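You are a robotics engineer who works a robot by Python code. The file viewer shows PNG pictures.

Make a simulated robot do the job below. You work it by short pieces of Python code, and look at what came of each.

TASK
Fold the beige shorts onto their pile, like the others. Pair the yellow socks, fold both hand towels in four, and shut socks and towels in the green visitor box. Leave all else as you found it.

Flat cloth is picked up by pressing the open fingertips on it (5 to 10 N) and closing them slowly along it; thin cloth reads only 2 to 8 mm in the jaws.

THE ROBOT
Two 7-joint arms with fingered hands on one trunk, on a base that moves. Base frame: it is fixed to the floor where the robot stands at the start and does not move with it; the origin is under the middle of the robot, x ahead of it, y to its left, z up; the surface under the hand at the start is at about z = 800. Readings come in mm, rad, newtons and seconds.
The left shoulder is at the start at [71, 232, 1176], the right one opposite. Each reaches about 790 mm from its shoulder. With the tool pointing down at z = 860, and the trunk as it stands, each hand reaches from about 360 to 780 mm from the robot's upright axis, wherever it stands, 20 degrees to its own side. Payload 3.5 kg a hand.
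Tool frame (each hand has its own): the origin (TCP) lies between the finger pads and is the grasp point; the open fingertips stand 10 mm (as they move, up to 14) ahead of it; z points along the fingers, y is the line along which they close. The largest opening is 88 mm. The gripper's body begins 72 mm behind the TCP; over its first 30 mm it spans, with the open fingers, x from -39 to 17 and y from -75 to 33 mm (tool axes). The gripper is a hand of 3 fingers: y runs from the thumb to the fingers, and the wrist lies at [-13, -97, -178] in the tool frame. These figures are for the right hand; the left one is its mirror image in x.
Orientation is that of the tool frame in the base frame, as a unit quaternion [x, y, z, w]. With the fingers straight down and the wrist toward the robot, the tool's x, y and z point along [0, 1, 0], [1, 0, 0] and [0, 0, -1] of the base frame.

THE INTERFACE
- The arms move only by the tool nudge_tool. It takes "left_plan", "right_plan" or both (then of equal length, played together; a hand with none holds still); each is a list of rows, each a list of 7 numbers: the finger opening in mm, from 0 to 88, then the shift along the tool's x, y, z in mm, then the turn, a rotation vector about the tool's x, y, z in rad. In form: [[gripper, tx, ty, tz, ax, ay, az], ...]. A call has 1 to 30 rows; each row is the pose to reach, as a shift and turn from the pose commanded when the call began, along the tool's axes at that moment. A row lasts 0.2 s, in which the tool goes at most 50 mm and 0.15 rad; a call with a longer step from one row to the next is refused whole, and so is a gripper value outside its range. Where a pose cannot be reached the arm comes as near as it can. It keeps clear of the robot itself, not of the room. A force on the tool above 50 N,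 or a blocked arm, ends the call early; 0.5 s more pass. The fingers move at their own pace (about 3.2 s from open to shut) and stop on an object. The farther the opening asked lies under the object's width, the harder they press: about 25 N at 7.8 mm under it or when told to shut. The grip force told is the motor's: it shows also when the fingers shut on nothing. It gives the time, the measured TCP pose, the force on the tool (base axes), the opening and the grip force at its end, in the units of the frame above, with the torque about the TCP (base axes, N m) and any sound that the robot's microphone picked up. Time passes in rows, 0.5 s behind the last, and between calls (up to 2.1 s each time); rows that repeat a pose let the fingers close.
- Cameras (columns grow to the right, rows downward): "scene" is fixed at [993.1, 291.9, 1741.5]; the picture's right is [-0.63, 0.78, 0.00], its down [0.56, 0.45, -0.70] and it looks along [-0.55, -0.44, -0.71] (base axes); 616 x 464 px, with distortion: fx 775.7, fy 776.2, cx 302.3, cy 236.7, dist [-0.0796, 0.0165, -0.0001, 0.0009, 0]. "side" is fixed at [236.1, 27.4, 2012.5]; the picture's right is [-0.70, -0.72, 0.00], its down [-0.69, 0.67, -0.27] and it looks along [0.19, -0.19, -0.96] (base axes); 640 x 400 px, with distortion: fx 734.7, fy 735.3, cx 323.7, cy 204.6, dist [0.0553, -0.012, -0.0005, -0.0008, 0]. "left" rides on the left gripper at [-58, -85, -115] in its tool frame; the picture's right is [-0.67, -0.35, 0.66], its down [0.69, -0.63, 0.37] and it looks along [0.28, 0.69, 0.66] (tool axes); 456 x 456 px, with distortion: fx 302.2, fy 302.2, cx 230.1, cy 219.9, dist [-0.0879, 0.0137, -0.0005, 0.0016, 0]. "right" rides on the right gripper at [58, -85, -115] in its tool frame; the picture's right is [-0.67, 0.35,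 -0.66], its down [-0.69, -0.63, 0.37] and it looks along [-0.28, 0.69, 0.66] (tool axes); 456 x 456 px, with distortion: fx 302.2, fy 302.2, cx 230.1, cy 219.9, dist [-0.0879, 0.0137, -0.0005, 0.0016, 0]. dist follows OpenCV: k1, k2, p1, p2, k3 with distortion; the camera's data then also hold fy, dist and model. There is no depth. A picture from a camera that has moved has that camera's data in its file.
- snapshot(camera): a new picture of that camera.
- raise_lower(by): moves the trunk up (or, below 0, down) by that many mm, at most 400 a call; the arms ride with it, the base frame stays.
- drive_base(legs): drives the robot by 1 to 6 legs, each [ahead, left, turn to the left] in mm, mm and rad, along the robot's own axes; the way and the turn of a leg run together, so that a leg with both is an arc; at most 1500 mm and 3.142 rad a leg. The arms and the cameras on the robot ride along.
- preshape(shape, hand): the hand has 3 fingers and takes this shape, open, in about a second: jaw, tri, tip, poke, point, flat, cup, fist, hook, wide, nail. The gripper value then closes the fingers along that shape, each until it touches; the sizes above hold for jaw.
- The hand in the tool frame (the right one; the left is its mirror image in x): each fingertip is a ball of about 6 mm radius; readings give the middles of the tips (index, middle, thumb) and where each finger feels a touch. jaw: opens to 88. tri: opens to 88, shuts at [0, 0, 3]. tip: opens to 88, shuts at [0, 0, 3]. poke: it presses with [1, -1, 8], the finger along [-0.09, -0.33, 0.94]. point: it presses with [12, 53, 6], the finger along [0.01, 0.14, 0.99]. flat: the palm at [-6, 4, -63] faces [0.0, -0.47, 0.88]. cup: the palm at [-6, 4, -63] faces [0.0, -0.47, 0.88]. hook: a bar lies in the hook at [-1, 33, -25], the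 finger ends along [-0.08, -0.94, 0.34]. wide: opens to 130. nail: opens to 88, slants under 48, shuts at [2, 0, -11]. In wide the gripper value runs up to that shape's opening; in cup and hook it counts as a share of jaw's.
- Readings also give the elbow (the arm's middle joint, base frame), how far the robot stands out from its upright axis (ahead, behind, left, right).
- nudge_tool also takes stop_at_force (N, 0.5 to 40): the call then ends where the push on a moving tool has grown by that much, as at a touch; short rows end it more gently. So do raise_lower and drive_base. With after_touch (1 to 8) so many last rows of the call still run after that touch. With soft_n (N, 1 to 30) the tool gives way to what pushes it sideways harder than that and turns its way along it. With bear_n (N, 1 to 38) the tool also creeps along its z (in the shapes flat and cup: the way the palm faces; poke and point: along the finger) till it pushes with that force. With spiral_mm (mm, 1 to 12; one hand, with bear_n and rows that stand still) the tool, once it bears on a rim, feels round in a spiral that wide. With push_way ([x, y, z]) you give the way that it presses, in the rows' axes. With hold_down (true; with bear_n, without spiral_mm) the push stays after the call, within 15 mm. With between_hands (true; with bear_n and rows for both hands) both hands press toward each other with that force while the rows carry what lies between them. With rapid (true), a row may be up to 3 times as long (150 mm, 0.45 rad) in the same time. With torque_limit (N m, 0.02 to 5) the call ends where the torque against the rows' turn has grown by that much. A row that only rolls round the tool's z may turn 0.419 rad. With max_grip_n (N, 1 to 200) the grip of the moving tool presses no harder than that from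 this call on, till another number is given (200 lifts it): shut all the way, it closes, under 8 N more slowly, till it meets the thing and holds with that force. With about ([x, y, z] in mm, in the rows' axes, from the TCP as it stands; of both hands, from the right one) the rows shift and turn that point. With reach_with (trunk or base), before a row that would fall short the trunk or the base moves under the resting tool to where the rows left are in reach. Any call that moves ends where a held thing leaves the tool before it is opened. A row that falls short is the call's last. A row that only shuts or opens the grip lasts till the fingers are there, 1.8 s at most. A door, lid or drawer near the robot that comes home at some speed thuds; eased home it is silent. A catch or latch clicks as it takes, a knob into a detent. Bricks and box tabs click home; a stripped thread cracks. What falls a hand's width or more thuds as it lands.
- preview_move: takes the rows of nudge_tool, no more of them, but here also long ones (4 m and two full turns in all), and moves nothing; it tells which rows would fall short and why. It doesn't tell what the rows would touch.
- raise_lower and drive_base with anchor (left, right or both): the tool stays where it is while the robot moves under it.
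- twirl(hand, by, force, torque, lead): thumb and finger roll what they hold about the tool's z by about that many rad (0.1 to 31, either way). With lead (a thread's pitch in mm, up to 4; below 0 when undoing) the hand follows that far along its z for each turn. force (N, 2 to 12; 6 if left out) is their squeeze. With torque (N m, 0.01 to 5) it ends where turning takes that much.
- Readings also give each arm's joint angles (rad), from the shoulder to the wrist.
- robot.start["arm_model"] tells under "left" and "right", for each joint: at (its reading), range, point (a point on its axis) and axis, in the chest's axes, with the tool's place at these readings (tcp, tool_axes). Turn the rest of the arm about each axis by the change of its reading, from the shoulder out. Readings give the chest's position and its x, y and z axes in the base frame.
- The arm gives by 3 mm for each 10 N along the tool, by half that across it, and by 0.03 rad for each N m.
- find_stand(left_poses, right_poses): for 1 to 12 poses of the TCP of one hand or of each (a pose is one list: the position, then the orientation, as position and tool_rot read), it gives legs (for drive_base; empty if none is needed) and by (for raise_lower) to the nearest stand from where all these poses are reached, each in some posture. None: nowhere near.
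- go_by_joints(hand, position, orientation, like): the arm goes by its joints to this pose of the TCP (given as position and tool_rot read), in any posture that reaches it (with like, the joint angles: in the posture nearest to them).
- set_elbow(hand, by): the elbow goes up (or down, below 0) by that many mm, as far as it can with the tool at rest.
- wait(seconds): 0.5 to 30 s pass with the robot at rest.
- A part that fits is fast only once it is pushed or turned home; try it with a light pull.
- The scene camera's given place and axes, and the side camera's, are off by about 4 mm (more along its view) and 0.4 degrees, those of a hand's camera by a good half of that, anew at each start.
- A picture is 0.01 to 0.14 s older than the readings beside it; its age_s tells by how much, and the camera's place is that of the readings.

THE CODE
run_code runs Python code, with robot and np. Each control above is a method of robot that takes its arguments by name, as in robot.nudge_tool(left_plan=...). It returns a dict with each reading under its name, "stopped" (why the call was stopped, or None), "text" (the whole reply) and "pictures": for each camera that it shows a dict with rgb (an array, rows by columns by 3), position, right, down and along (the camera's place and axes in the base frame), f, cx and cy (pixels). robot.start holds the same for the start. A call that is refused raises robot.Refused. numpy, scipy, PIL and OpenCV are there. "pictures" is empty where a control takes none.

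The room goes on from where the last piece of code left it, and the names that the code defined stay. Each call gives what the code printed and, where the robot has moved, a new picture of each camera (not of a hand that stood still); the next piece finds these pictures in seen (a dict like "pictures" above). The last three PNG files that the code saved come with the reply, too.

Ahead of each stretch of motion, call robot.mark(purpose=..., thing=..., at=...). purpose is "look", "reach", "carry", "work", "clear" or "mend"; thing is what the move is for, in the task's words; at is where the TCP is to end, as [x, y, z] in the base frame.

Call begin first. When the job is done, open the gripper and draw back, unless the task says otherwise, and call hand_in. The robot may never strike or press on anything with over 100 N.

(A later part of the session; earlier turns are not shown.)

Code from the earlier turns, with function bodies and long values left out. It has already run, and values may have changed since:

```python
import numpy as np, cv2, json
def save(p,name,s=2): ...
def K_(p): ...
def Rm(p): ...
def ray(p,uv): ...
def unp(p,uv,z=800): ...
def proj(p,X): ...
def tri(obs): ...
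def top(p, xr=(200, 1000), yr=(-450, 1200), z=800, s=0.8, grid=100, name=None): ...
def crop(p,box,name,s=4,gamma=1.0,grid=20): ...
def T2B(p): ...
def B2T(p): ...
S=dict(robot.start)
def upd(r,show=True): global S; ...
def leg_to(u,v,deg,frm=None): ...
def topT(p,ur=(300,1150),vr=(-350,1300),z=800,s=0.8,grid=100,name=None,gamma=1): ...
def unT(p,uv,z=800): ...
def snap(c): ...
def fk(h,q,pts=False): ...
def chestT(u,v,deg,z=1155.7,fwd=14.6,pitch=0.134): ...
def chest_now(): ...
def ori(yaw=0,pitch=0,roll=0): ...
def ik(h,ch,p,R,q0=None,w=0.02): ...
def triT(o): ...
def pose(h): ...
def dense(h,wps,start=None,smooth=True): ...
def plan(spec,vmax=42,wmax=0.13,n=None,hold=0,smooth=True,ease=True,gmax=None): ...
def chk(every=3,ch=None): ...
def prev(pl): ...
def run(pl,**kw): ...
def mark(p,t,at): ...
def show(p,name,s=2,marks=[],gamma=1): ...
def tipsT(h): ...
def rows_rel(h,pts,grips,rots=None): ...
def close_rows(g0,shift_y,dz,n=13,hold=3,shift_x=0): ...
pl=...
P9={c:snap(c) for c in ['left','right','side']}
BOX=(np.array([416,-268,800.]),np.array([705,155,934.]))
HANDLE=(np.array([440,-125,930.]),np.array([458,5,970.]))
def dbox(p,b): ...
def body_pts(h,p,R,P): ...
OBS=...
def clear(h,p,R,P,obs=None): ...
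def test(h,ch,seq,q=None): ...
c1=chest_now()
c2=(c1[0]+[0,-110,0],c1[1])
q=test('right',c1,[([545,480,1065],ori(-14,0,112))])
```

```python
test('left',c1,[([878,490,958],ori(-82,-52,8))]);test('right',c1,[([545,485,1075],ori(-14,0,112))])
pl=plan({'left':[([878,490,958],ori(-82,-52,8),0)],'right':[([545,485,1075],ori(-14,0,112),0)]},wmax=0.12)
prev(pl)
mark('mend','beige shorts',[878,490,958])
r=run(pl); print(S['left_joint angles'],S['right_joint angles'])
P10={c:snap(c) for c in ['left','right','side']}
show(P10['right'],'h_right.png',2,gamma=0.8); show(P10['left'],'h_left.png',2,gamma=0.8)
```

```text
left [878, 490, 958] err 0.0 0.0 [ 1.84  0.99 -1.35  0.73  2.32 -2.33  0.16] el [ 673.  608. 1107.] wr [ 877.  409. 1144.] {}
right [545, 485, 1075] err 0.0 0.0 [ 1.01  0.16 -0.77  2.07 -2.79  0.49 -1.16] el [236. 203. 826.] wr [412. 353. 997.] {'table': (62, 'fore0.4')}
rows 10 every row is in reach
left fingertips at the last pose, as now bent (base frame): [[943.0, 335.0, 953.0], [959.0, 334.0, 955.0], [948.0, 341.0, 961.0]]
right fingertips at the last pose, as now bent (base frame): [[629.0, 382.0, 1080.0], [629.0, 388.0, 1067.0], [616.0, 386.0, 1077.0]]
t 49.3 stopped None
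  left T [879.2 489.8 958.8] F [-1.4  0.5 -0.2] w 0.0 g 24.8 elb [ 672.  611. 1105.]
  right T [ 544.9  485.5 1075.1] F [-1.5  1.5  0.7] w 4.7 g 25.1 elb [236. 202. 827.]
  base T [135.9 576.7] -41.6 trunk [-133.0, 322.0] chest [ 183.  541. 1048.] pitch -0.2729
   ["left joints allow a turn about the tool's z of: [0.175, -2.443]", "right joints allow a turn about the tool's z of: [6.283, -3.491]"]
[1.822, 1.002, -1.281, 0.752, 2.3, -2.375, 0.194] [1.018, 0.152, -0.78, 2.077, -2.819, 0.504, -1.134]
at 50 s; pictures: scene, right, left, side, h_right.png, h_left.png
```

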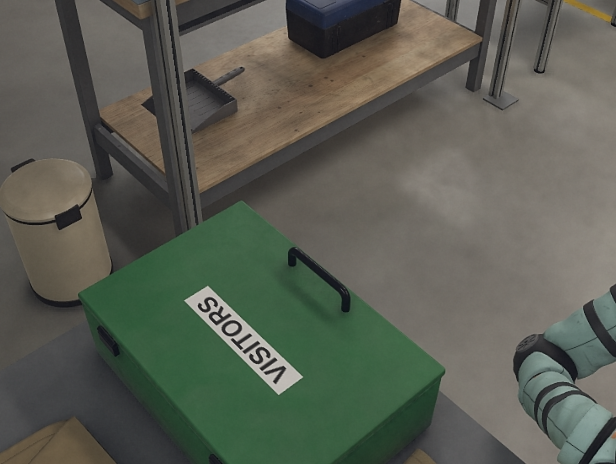

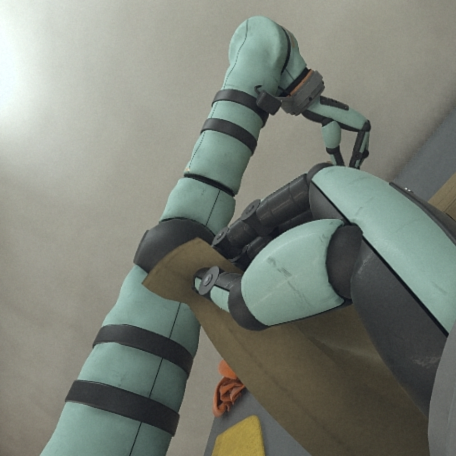

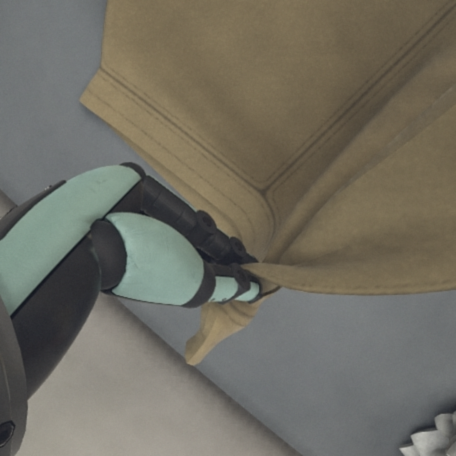

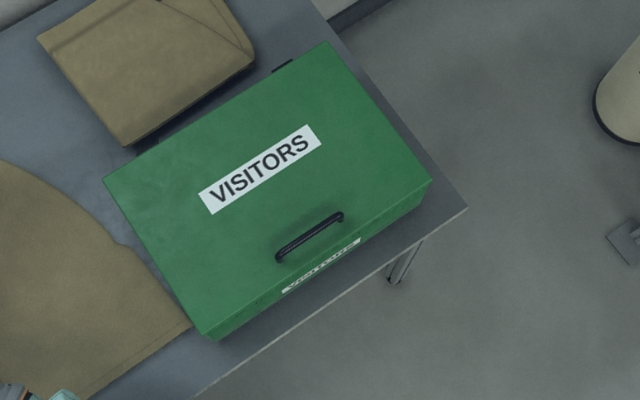

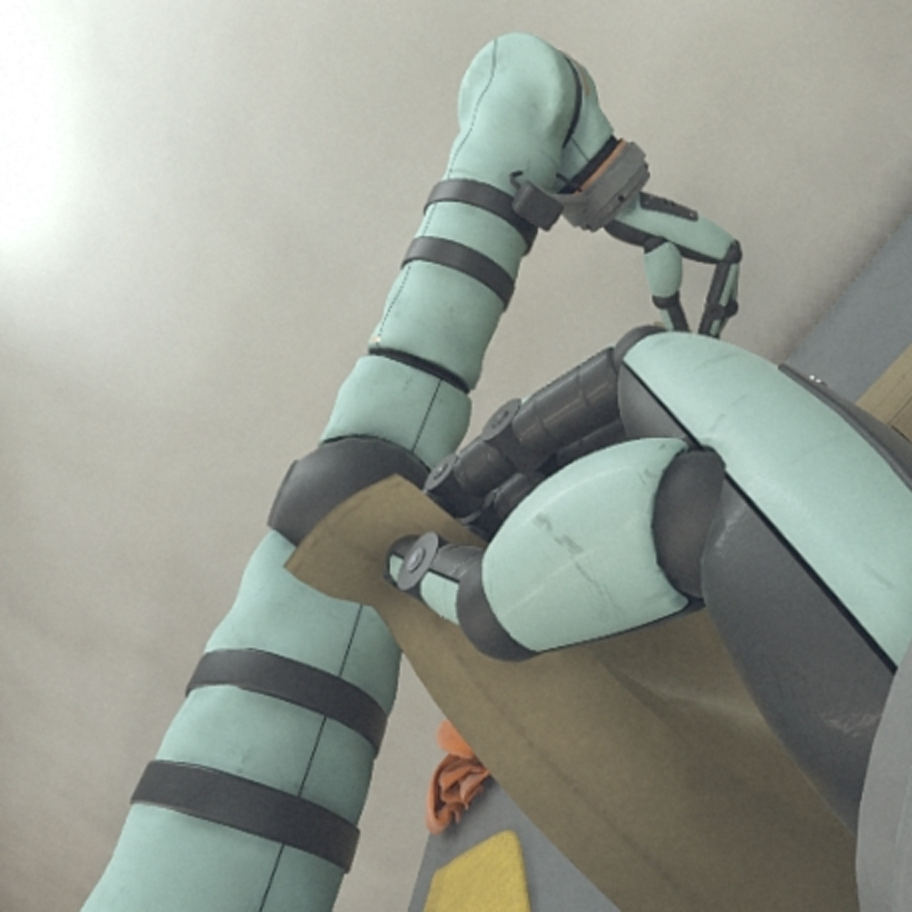

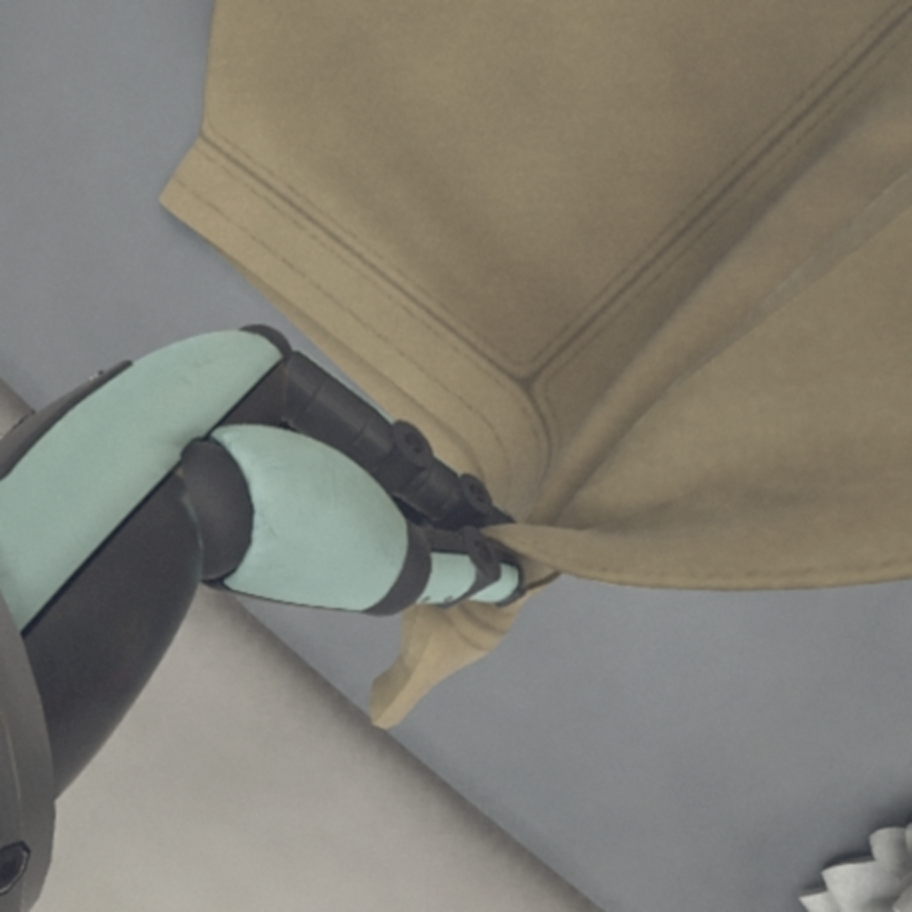

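```python
p=P10['left']; print(B2T(p['position']))
for uv in [(300,293),(380,294),(455,290)]:
    o_=B2T(p['position']); d=B2T(ray(p,uv))
    print(uv,[ (o_+d*(v-o_[1])/d[1]).round() for v in (490,510,530,550)])
print('seam',unT(p,(264,190),806).round(),unT(p,(455,2),806).round(),'corner',unT(p,(80,101),804).round(),unT(p,(102,67),804).round())
crop(P10['side'],(0,340,120,400),'c1.png',8,0.8)
```

```text
[ 810.17916502  447.93652516 1089.8       ]
(300, 293) [array([ 845.,  490., 1006.]), array([861., 510., 966.]), array([877., 530., 926.]), array([894., 550., 886.])]
(380, 294) [array([ 822.,  490., 1029.]), array([ 828.,  510., 1000.]), array([833., 530., 971.]), array([839., 550., 942.])]
(455, 290) [array([ 810.,  490., 1040.]), array([ 809.,  510., 1016.]), array([809., 530., 993.]), array([809., 550., 969.])]
seam [876. 482. 806.] [664. 477. 806.] corner [945. 287. 804.] [903. 287. 804.]
at 50 s; pictures: c1.png
```

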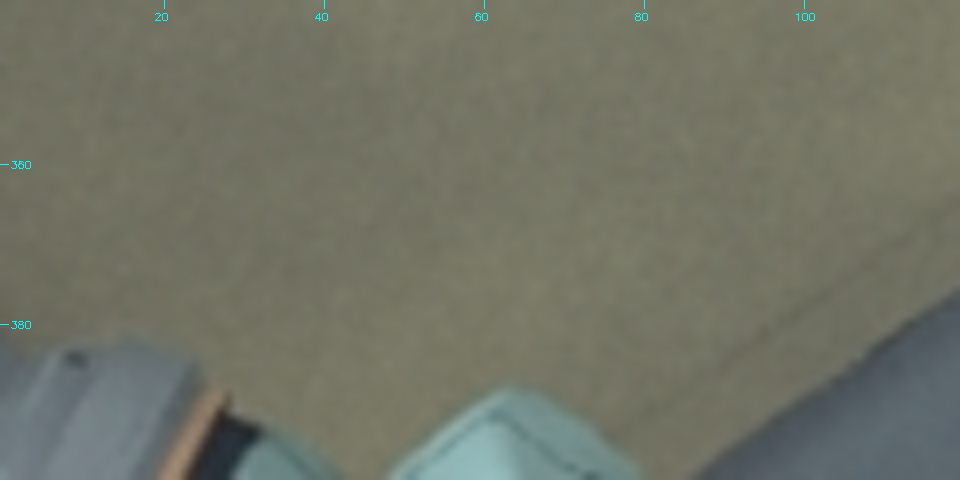

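```python
c2=(c1[0]+[0,-135,0],c1[1])
test('right',c2,[([545,362,1066],ori(-14,0,96))]); test('left',c2,[([879,367,944],ori(-82,-55,3)),([885,330,885],ori(-82,-55,5)),([892,308,830],ori(-82,-50,5))])
pl=plan({'left':[([879,502,944],ori(-82,-55,3),0)],'right':[([545,497,1066],ori(-14,0,96),0)]},wmax=0.12)
mark('mend','beige shorts',[879,367,944])
r=run(pl)
print(clear('right',pose('right')[0]+[0,-135,0],pose('right')[1],ik('right',chest_now(),*pose('right'))[3]+[0,-135,0]))
```

```text
right [545, 362, 1066] err 0.0 0.0 [ 1.21  0.28 -0.82  2.11 -2.79  0.71 -1.19] el [259.  24. 881.] wr [ 408.  215. 1035.] {'box': (25, 'fore0.6')}
left [879, 367, 944] err 0.0 0.0 [ 1.81  0.92 -1.3   0.56  2.33 -2.43  0.18] el [ 670.  454. 1093.] wr [ 895.  278. 1126.] {}
left [885, 330, 885] err 2.1 0.01 [ 1.79  0.66 -1.5   0.2   2.25 -2.14 -0.15] el [ 644.  388. 1061.] wr [ 891.  242. 1067.] {}
left [892, 308, 830] err 6.1 0.03 [ 1.72  0.64 -1.52  0.2   2.23 -1.9  -0.24] el [ 643.  387. 1037.] wr [ 889.  240. 1020.] {'table': (26, 'hand2')}
t 52.1 stopped None
  left T [877.9 502.4 943.3] F [-2.  -1.9 -0.4] w 0.0 g 25.5 elb [ 669.  598. 1096.]
  right T [ 545.4  496.4 1065.7] F [-0.7  0.4 -0.5] w 4.7 g 25.4 elb [257. 166. 874.]
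  base T [135.9 576.7] -41.6 trunk [-133.0, 322.0] chest [ 183.  540. 1048.] pitch -0.2729
   ["left joints allow a turn about the tool's z of: [0.0, -2.269]", "right joints allow a turn about the tool's z of: [4.014, -3.491]"]
{'box': (24, 'fore0.6')}
at 52 s; pictures: scene, right, left, side
```

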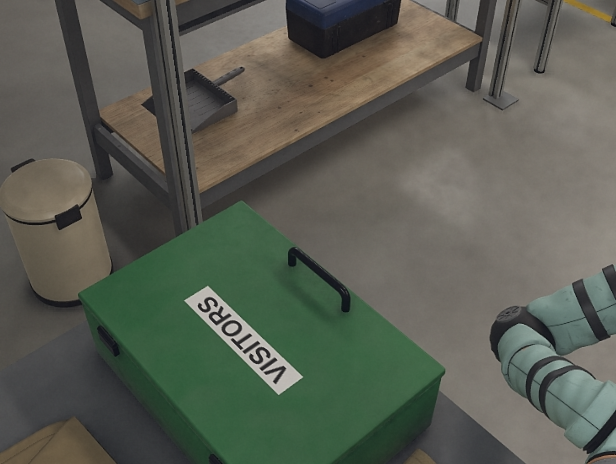

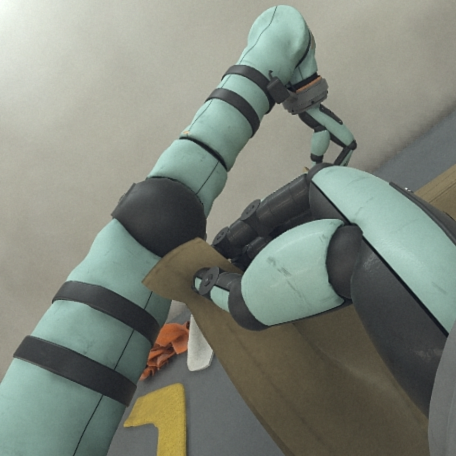

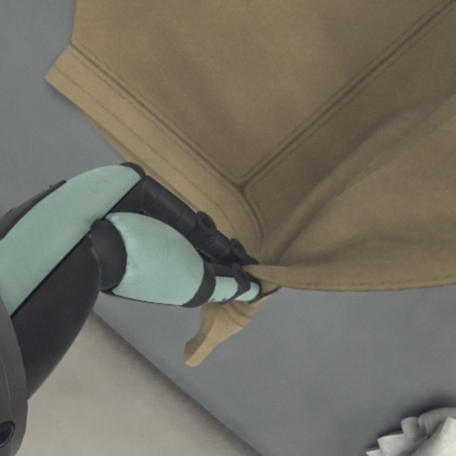

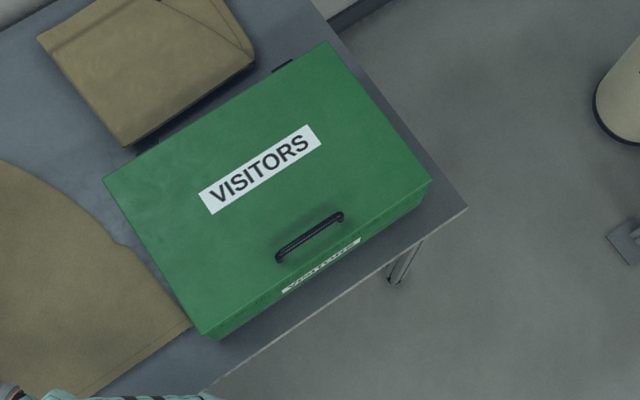

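```python
mark('mend','beige shorts',[879,367,944])
r=upd(robot.drive_base(legs=[leg_to(137,442,-41.6)]))
P11={c:snap(c) for c in ['left','right','side']}
show(P11['right'],'h_right.png',2,gamma=0.8); show(P11['left'],'h_left.png',2,gamma=0.8)
topT(P11['side'],name='t_side.png',ur=(300,1100),vr=(-350,600),s=1.2,z=804,gamma=0.8)
```

```text
t 53.5 stopped None
  left T [880.3 363.8 944.5] F [-0.4 -0.5 -1.9] w 0.0 g 24.9 elb [ 673.  467. 1097.]
  right T [ 547.4  357.5 1066. ] F [0.4 0.8 0.5] w 4.7 g 24.8 elb [262.  33. 874.]
  base T [140.8 444.3] -41.4 trunk [-133.0, 321.0] chest [ 186.  399. 1047.] pitch -0.2774
at 54 s; pictures: scene, right, left, side, h_right.png, h_left.png, t_side.png
```

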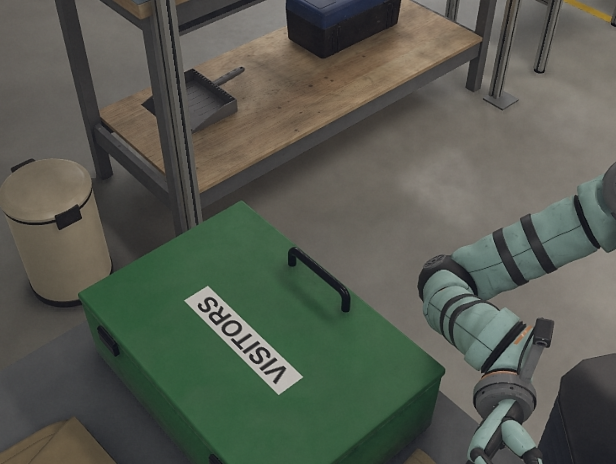

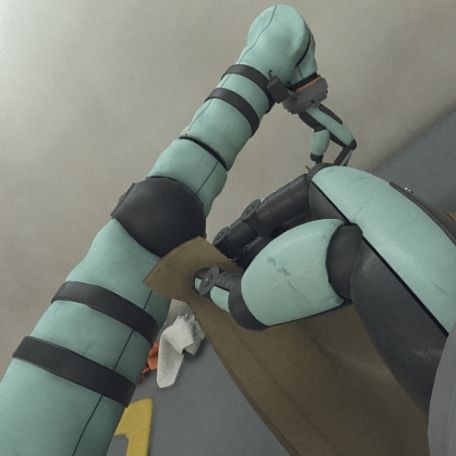

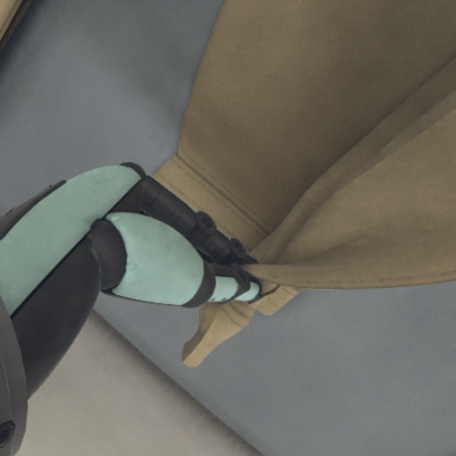

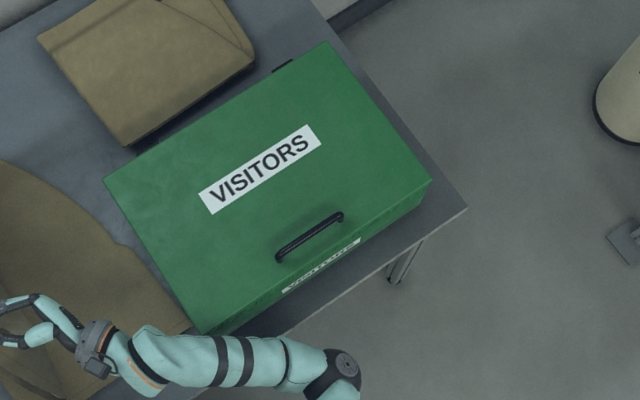

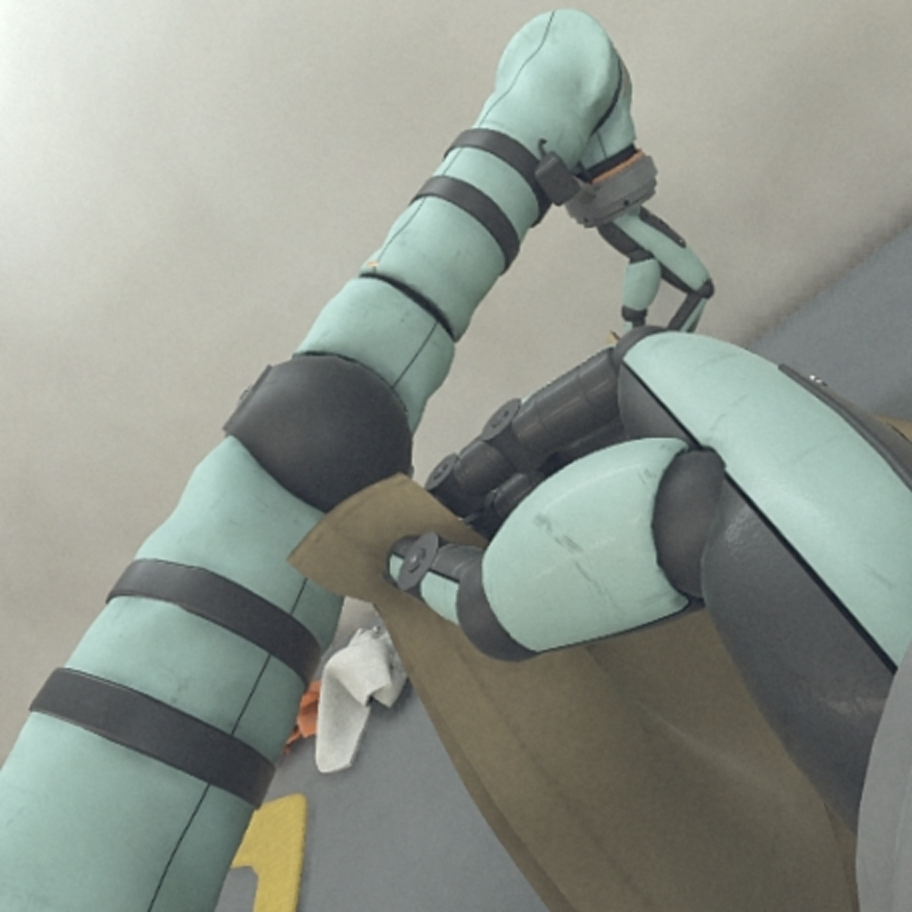

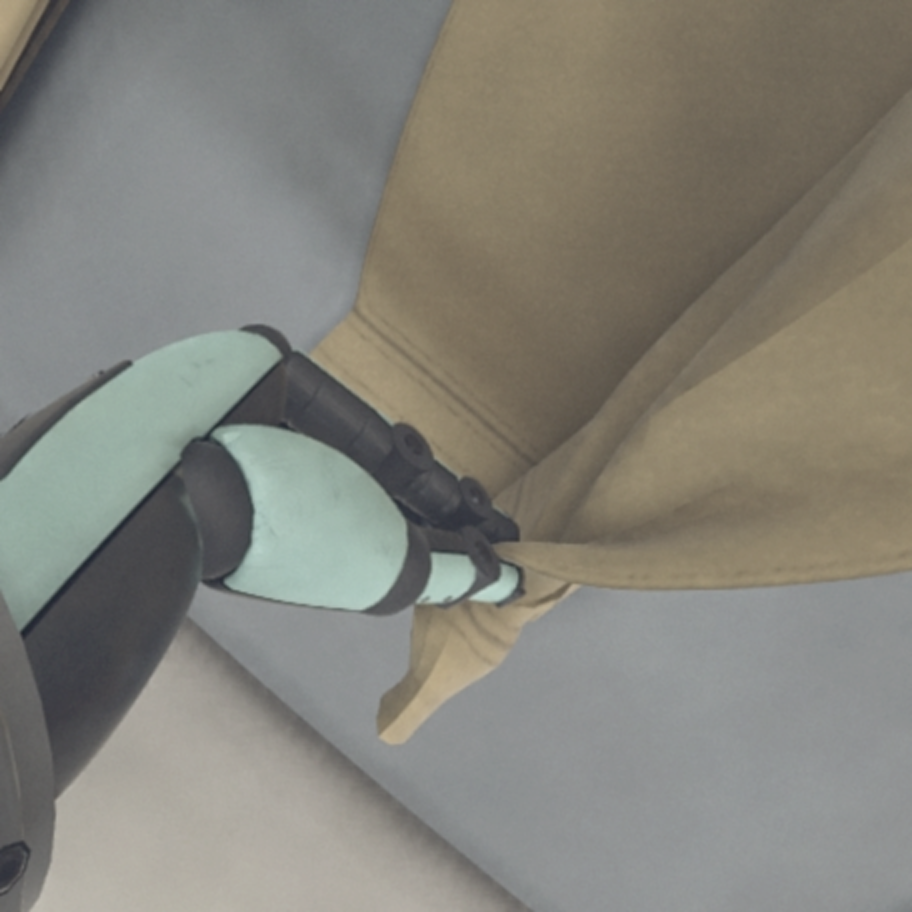

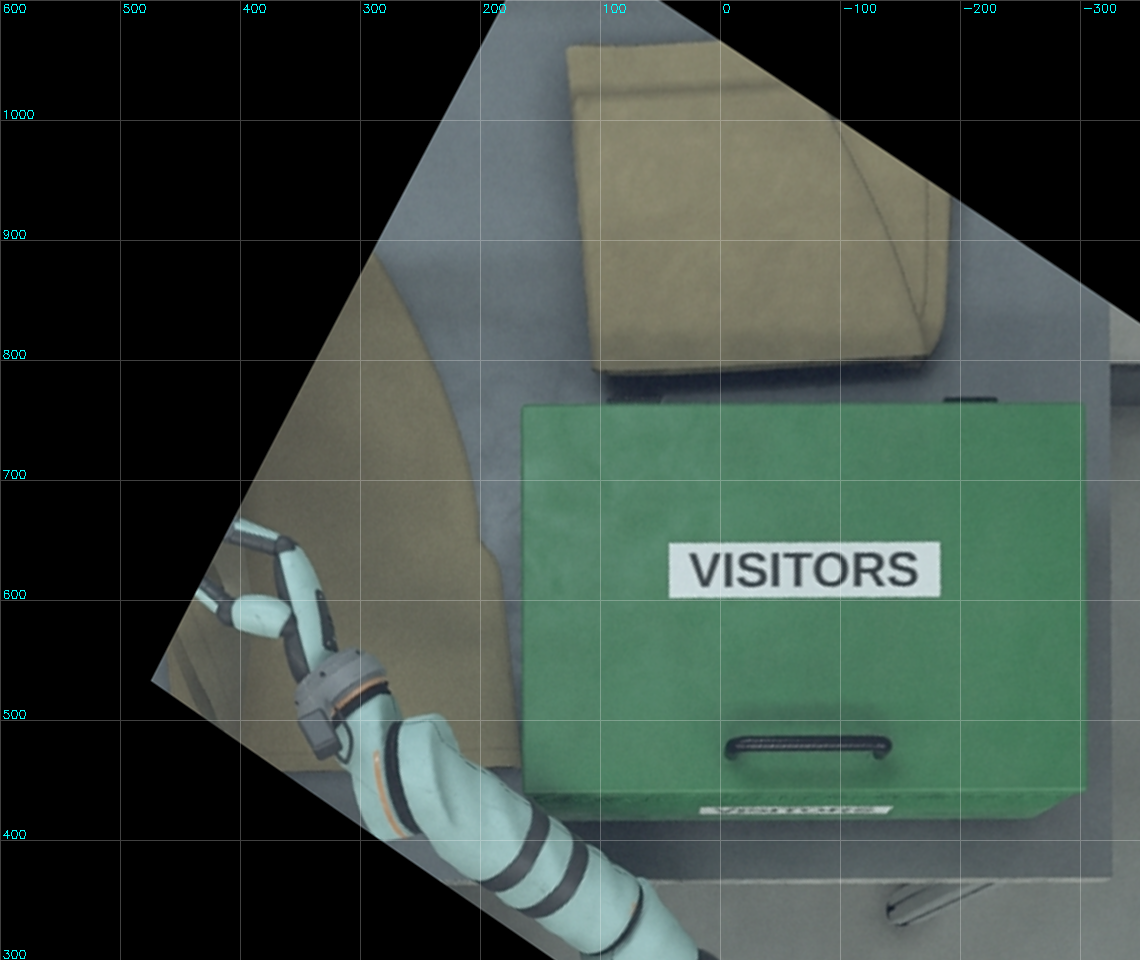

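```python
test('right',chest_now(),[([546,320,1040],ori(-14,0,90)),([546,280,1000],ori(-14,0,78))]); test('left',chest_now(),[([885,325,880],ori(-82,-55,6))])
pl=plan({'left':[([882,345,915],ori(-82,-55,5),0),([885,326,880],ori(-82,-55,6),0)],'right':[([546,318,1042],ori(-14,0,88),0),([546,278,1002],ori(-14,0,78),0)]},vmax=25,wmax=0.1)
prev(pl)
mark('mend','beige shorts',[885,326,880])
r=run(pl)
P12={c:snap(c) for c in ['left','right','side']}
show(P12['right'],'h_right.png',2,gamma=0.8); show(P12['left'],'h_left.png',2,gamma=0.8)
topT(P12['side'],name='t_side.png',ur=(300,1100),vr=(-350,600),s=1.2,z=804,gamma=0.8)
```

```text
right [546, 320, 1040] err 0.0 0.0 [ 1.22  0.43 -0.82  2.13 -2.6   0.68 -1.33] el [239. -17. 892.] wr [ 409.  171. 1027.] {'box': (25, 'fore0.8')}
right [546, 280, 1000] err 0.0 0.0 [ 1.3   0.63 -0.9   2.11 -2.4   0.64 -1.49] el [215. -59. 934.] wr [ 409.  132. 1024.] {'box': (33, 'fore0.8'), 'handle': (66, 'fore0.8')}
left [885, 325, 880] err 0.0 0.0 [ 1.76  0.73 -1.37  0.36  2.16 -2.16 -0.05] el [ 658.  402. 1061.] wr [ 892.  235. 1062.] {}
rows 7 every row is in reach
left fingertips at the last pose, as now bent (base frame): [[923.0, 177.0, 876.0], [939.0, 177.0, 876.0], [930.0, 182.0, 882.0]]
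right fingertips at the last pose, as now bent (base frame): [[598.0, 186.0, 1006.0], [595.0, 183.0, 992.0], [584.0, 188.0, 1005.0]]
t 58.9 stopped None
  left T [884.6 330.2 879.8] F [-2.  -1.4 -0.4] w 0.0 g 24.9 elb [ 661.  422. 1062.]
  right T [ 546.9  282.5 1002.8] F [1.2 1.2 1.6] w 4.7 g 25.0 elb [212. -55. 941.]
  base T [140.8 444.4] -41.4 trunk [-133.0, 321.0] chest [ 186.  405. 1048.] pitch -0.2732
   ["left joints allow a turn about the tool's z of: [0.0, -2.269]", "right joints allow a turn about the tool's z of: [6.283, -3.665]"]
at 60 s; pictures: scene, right, left, side, h_right.png, h_left.png, t_side.png
```

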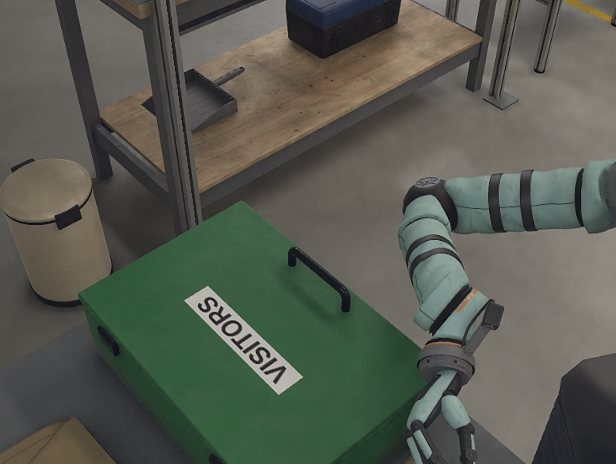

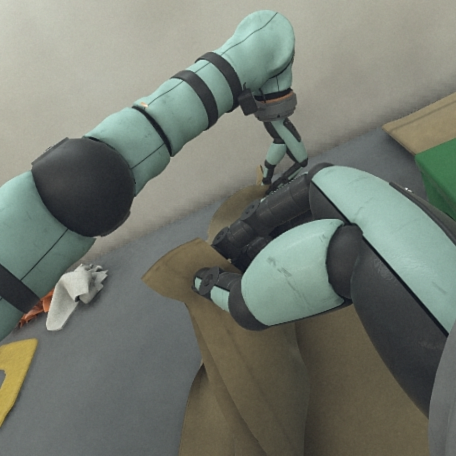

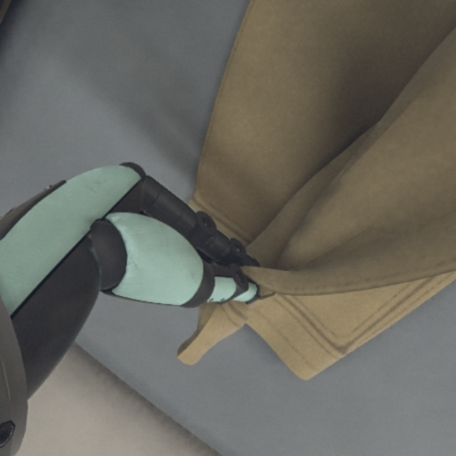

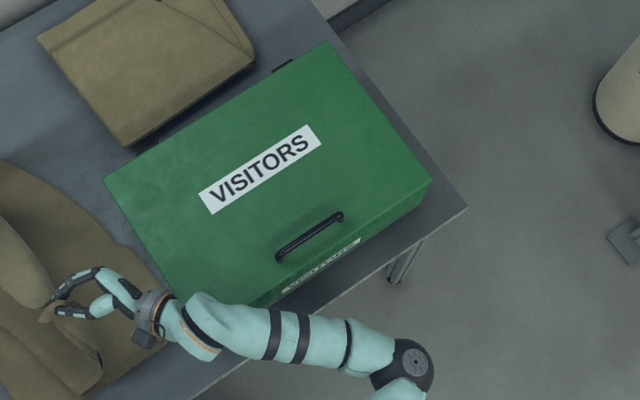

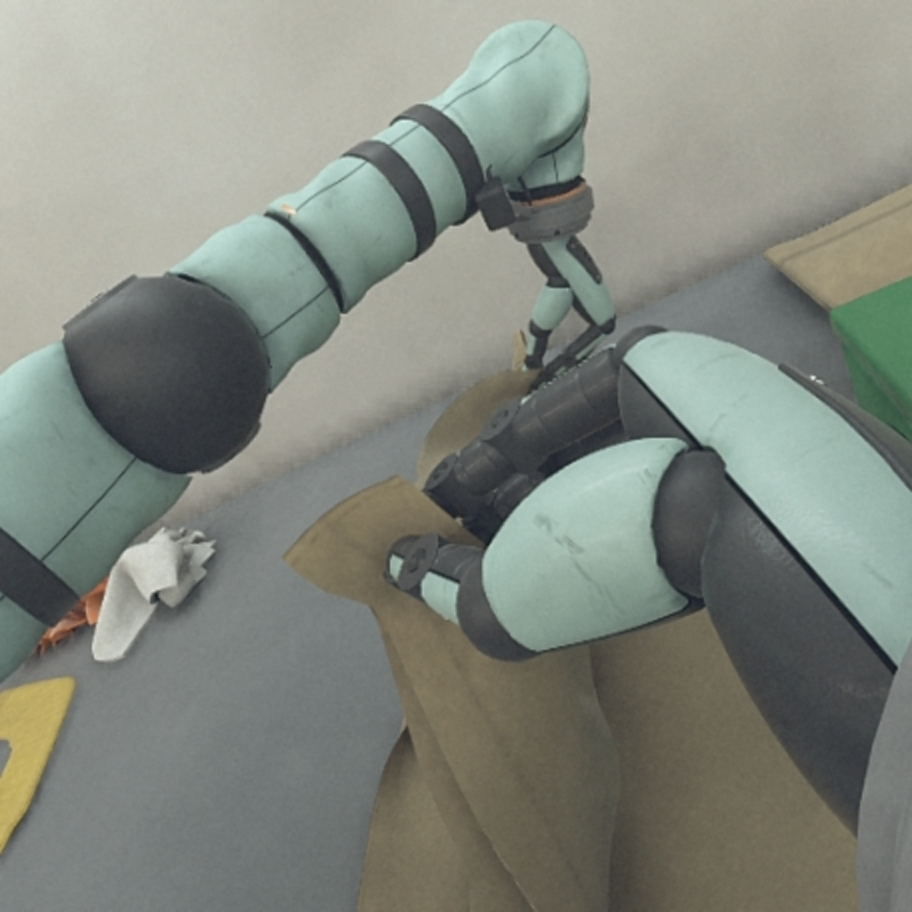

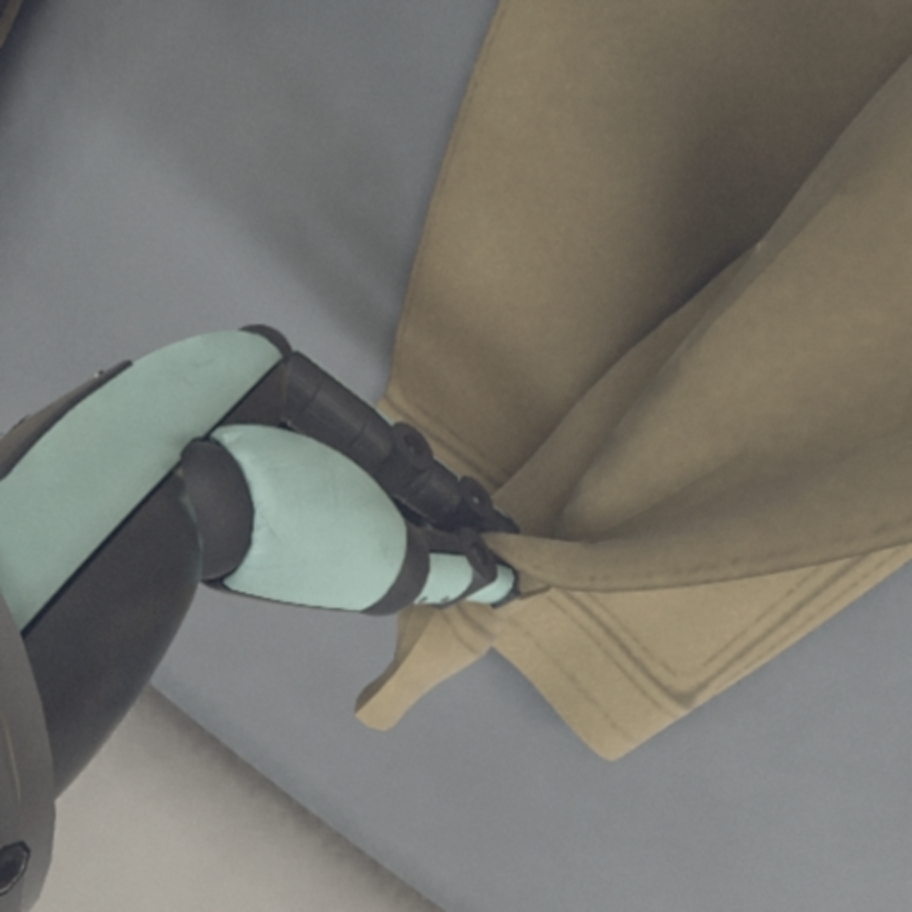

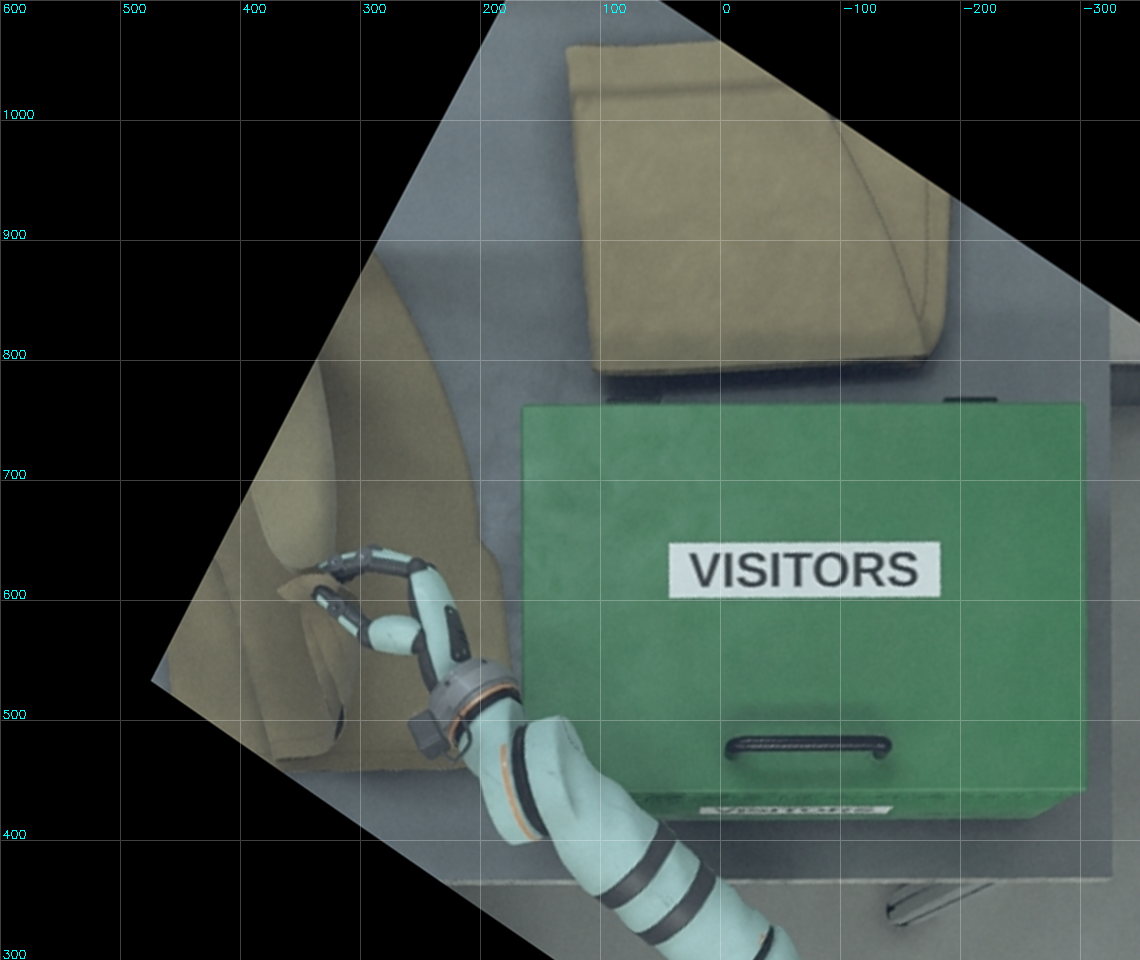

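```python
test('left',chest_now(),[([892,312,828],ori(-82,-50,6)),([892,302,828],ori(-82,-45,6))])
test('right',chest_now(),[([548,262,975],ori(-14,0,72))])
pl=plan({'left':[([892,312,828],ori(-82,-48,6),0),([892,304,832],ori(-82,-45,6),26),([875,300,900],ori(-82,-25,3),40)],
         'right':[([548,264,978],ori(-14,0,72),0),(None,None,0),(None,None,0)]},vmax=25,wmax=0.12,gmax=5.5,smooth=False)
prev(pl)
mark('mend','beige shorts',[892,312,828])
r=run(pl)
P13={c:snap(c) for c in ['left','right','side']}
show(P13['right'],'h_right.png',2,gamma=0.8); show(P13['left'],'h_left.png',2,gamma=0.8)
topT(P13['side'],name='t_side.png',ur=(300,1100),vr=(-350,600),s=1.2,z=804,gamma=0.8)
```

```text
left [892, 312, 828] err 2.7 0.01 [ 1.71  0.63 -1.48  0.2   2.18 -1.91 -0.24] el [ 645.  387. 1035.] wr [ 892.  240. 1017.] {'table': (24, 'hand2')}
left [892, 302, 828] err 0.0 0.0 [ 1.72  0.62 -1.45  0.14  2.2  -1.86 -0.3 ] el [ 643.  383. 1036.] wr [ 894.  244. 1022.] {'table': (29, 'hand2')}
right [548, 262, 975] err 0.0 0.0 [ 1.34  0.72 -0.97  2.08 -2.29  0.6  -1.59] el [201. -68. 956.] wr [ 412.  117. 1018.] {'box': (26, 'hand7'), 'handle': (56, 'fore0.8')}
rows 12 every row is in reach
left fingertips at the last pose, as now bent (base frame): [[908.0, 147.0, 896.0], [924.0, 147.0, 895.0], [915.0, 154.0, 899.0]]
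right fingertips at the last pose, as now bent (base frame): [[596.0, 168.0, 980.0], [592.0, 164.0, 967.0], [582.0, 169.0, 981.0]]
t 63.0 stopped None
  left T [875.5 299.5 899.3] F [-0.1  0.2 -1.9] w 38.6 g 0.2 elb [ 685.  528. 1072.]
  right T [547.8 263.7 977.6] F [-2.2  1.5  1. ] w 3.8 g 25.2 elb [201. -67. 956.]
  base T [140.9 444.4] -41.4 trunk [-133.0, 321.0] chest [ 185.  405. 1048.] pitch -0.2726
   ["left joints allow a turn about the tool's z of: [0.349, -2.443]", "right joints allow a turn about the tool's z of: [6.283, -3.665]"]
at 63 s; pictures: scene, right, left, side, h_right.png, h_left.png, t_side.png
```

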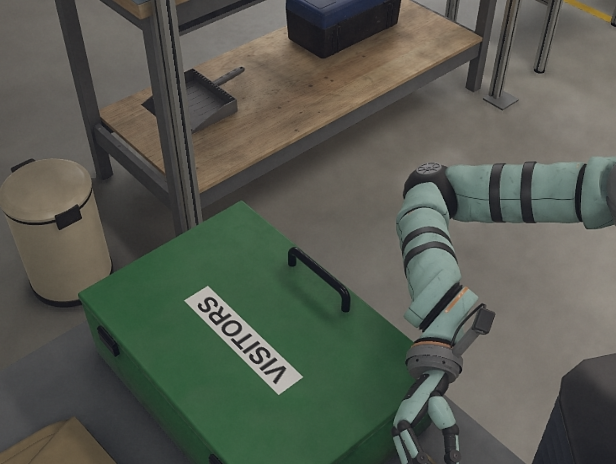

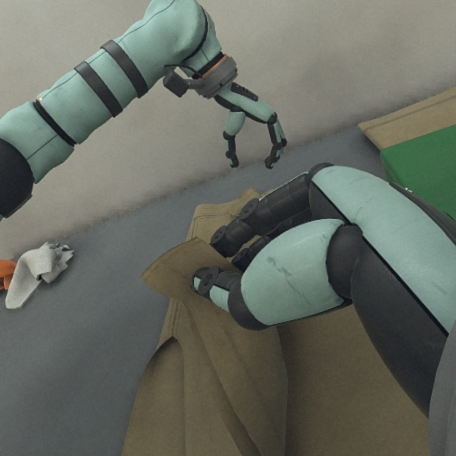

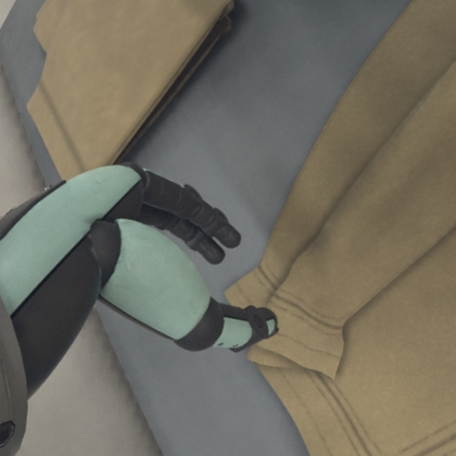

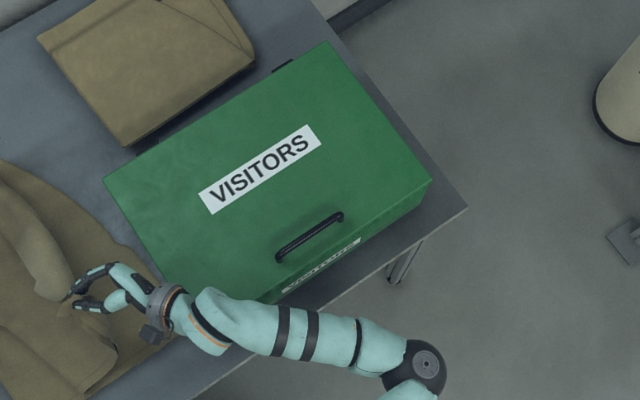

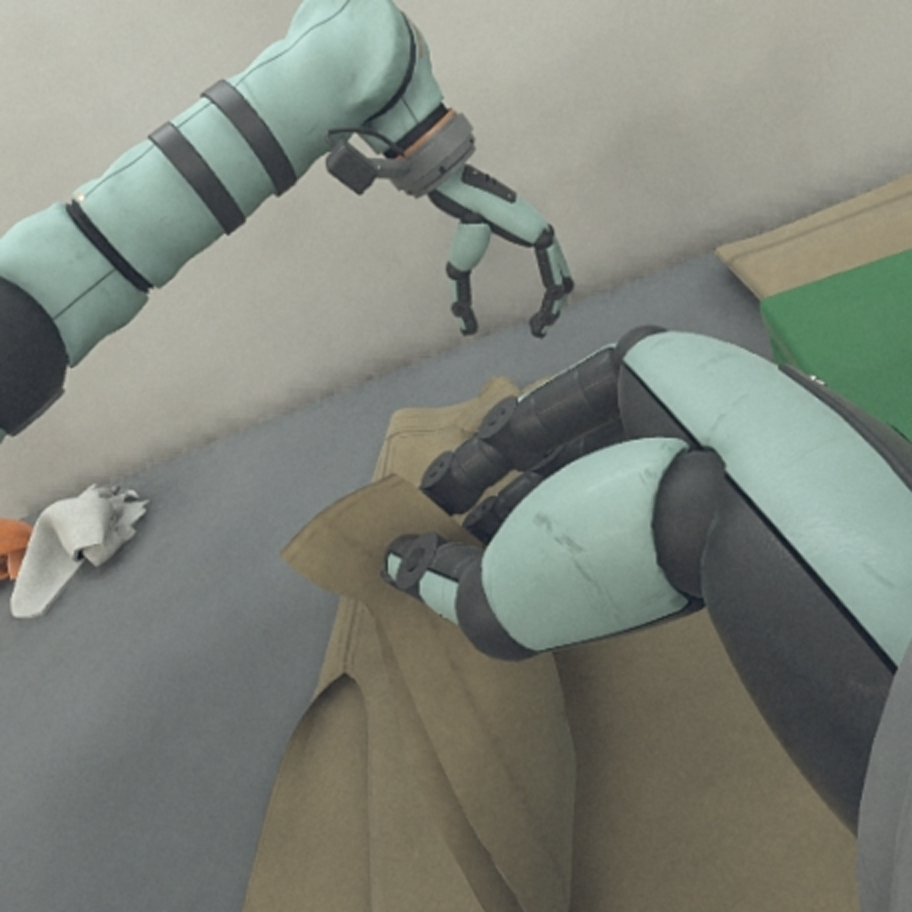

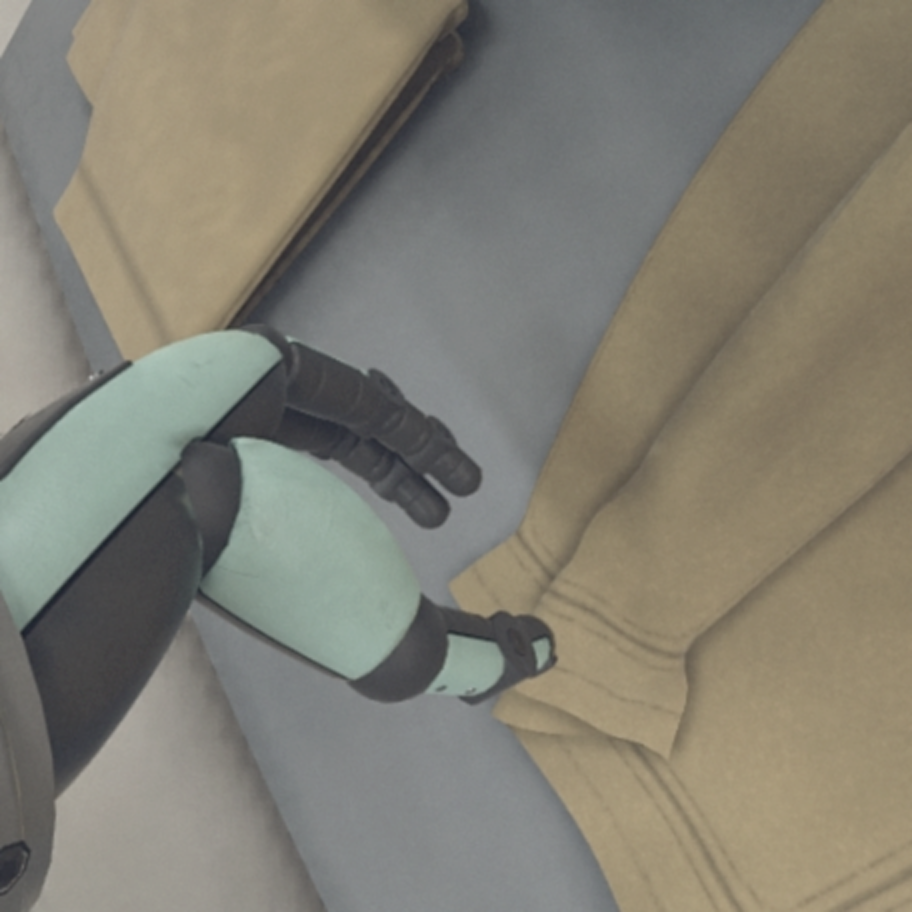

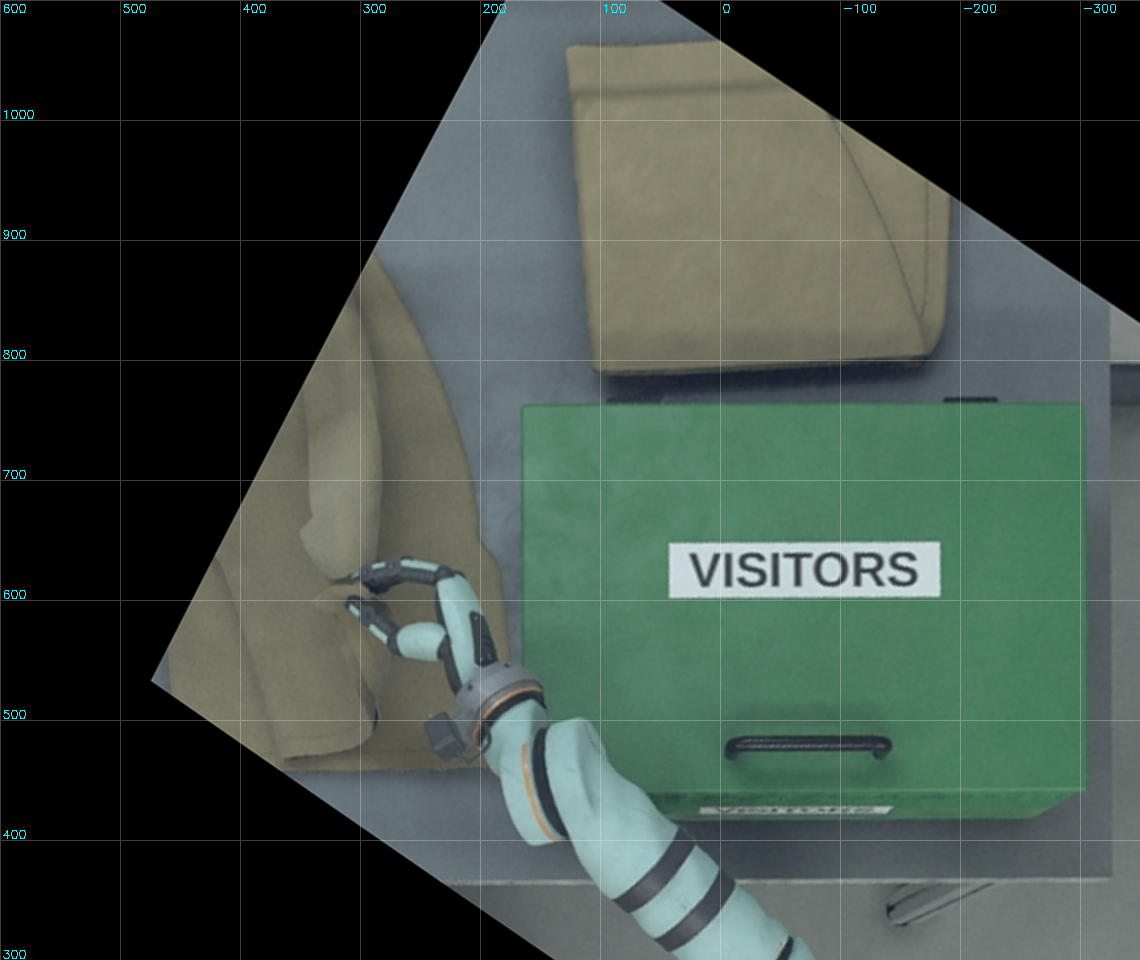

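```python
pl=plan({'left':[([810,370,930],ori(-86,5,0),40),([740,405,905],ori(-88,35,0),40)]})
prev(pl); chk(4)
mark('mend','beige shorts',[740,405,905])
r=run(pl)
P14={c:snap(c) for c in ['left','right','side']}
show(P14['right'],'h_right.png',2,gamma=0.8); show(P14['left'],'h_left.png',2,gamma=0.8)
crop(P14['side'],(0,150,140,400),'c1.png',4,0.8)
```

```text
rows 11 every row is in reach
left fingertips at the last pose, as now bent (base frame): [[790.0, 252.0, 917.0], [804.0, 250.0, 917.0], [801.0, 294.0, 887.0]]
left 0 [872. 304. 902.] err 0.0 [ 1.59  1.16 -1.07  1.04  2.18 -1.77  0.05] el [ 688.  538. 1070.] wr [ 875.  322. 1105.]
left 4 [818. 364. 930.] err 0.0 [ 1.19  1.67 -0.84  1.61  2.4  -1.19 -0.26] el [ 646.  692. 1094.] wr [ 822.  466. 1105.]
left 8 [756. 400. 915.] err 2.8 [ 2.59  2.17 -2.54  1.93  2.83 -0.69 -1.1 ] el [ 568.  778. 1088.] wr [ 757.  570. 1030.]
left 9 [744. 404. 908.] err 7.2 [ 2.58  2.28 -2.54  1.99  2.83 -0.67 -1.16] el [ 550.  792. 1067.] wr [ 740.  583. 1013.]
left 10 [740. 405. 905.] err 9.1 [ 2.58  2.31 -2.54  2.01  2.83 -0.67 -1.18] el [ 544.  796. 1060.] wr [ 734.  587. 1008.]
t 66.5 stopped None
  left T [739.8 405.9 904.9] F [ 1.   0.4 -1.8] w 38.8 g 0.2 elb [540. 759. 884.]
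  right T [547.6 264.1 977.7] F [-1.   0.3  0.1] w 3.8 g 24.9 elb [200. -67. 957.]
  base T [140.8 444.4] -41.4 trunk [-133.0, 321.0] chest [ 184.  407. 1049.] pitch -0.2704
   ["left joints allow a turn about the tool's z of: [1.047, -3.316]"]
at 66 s; pictures: scene, left, side, h_right.png, h_left.png, c1.png
```

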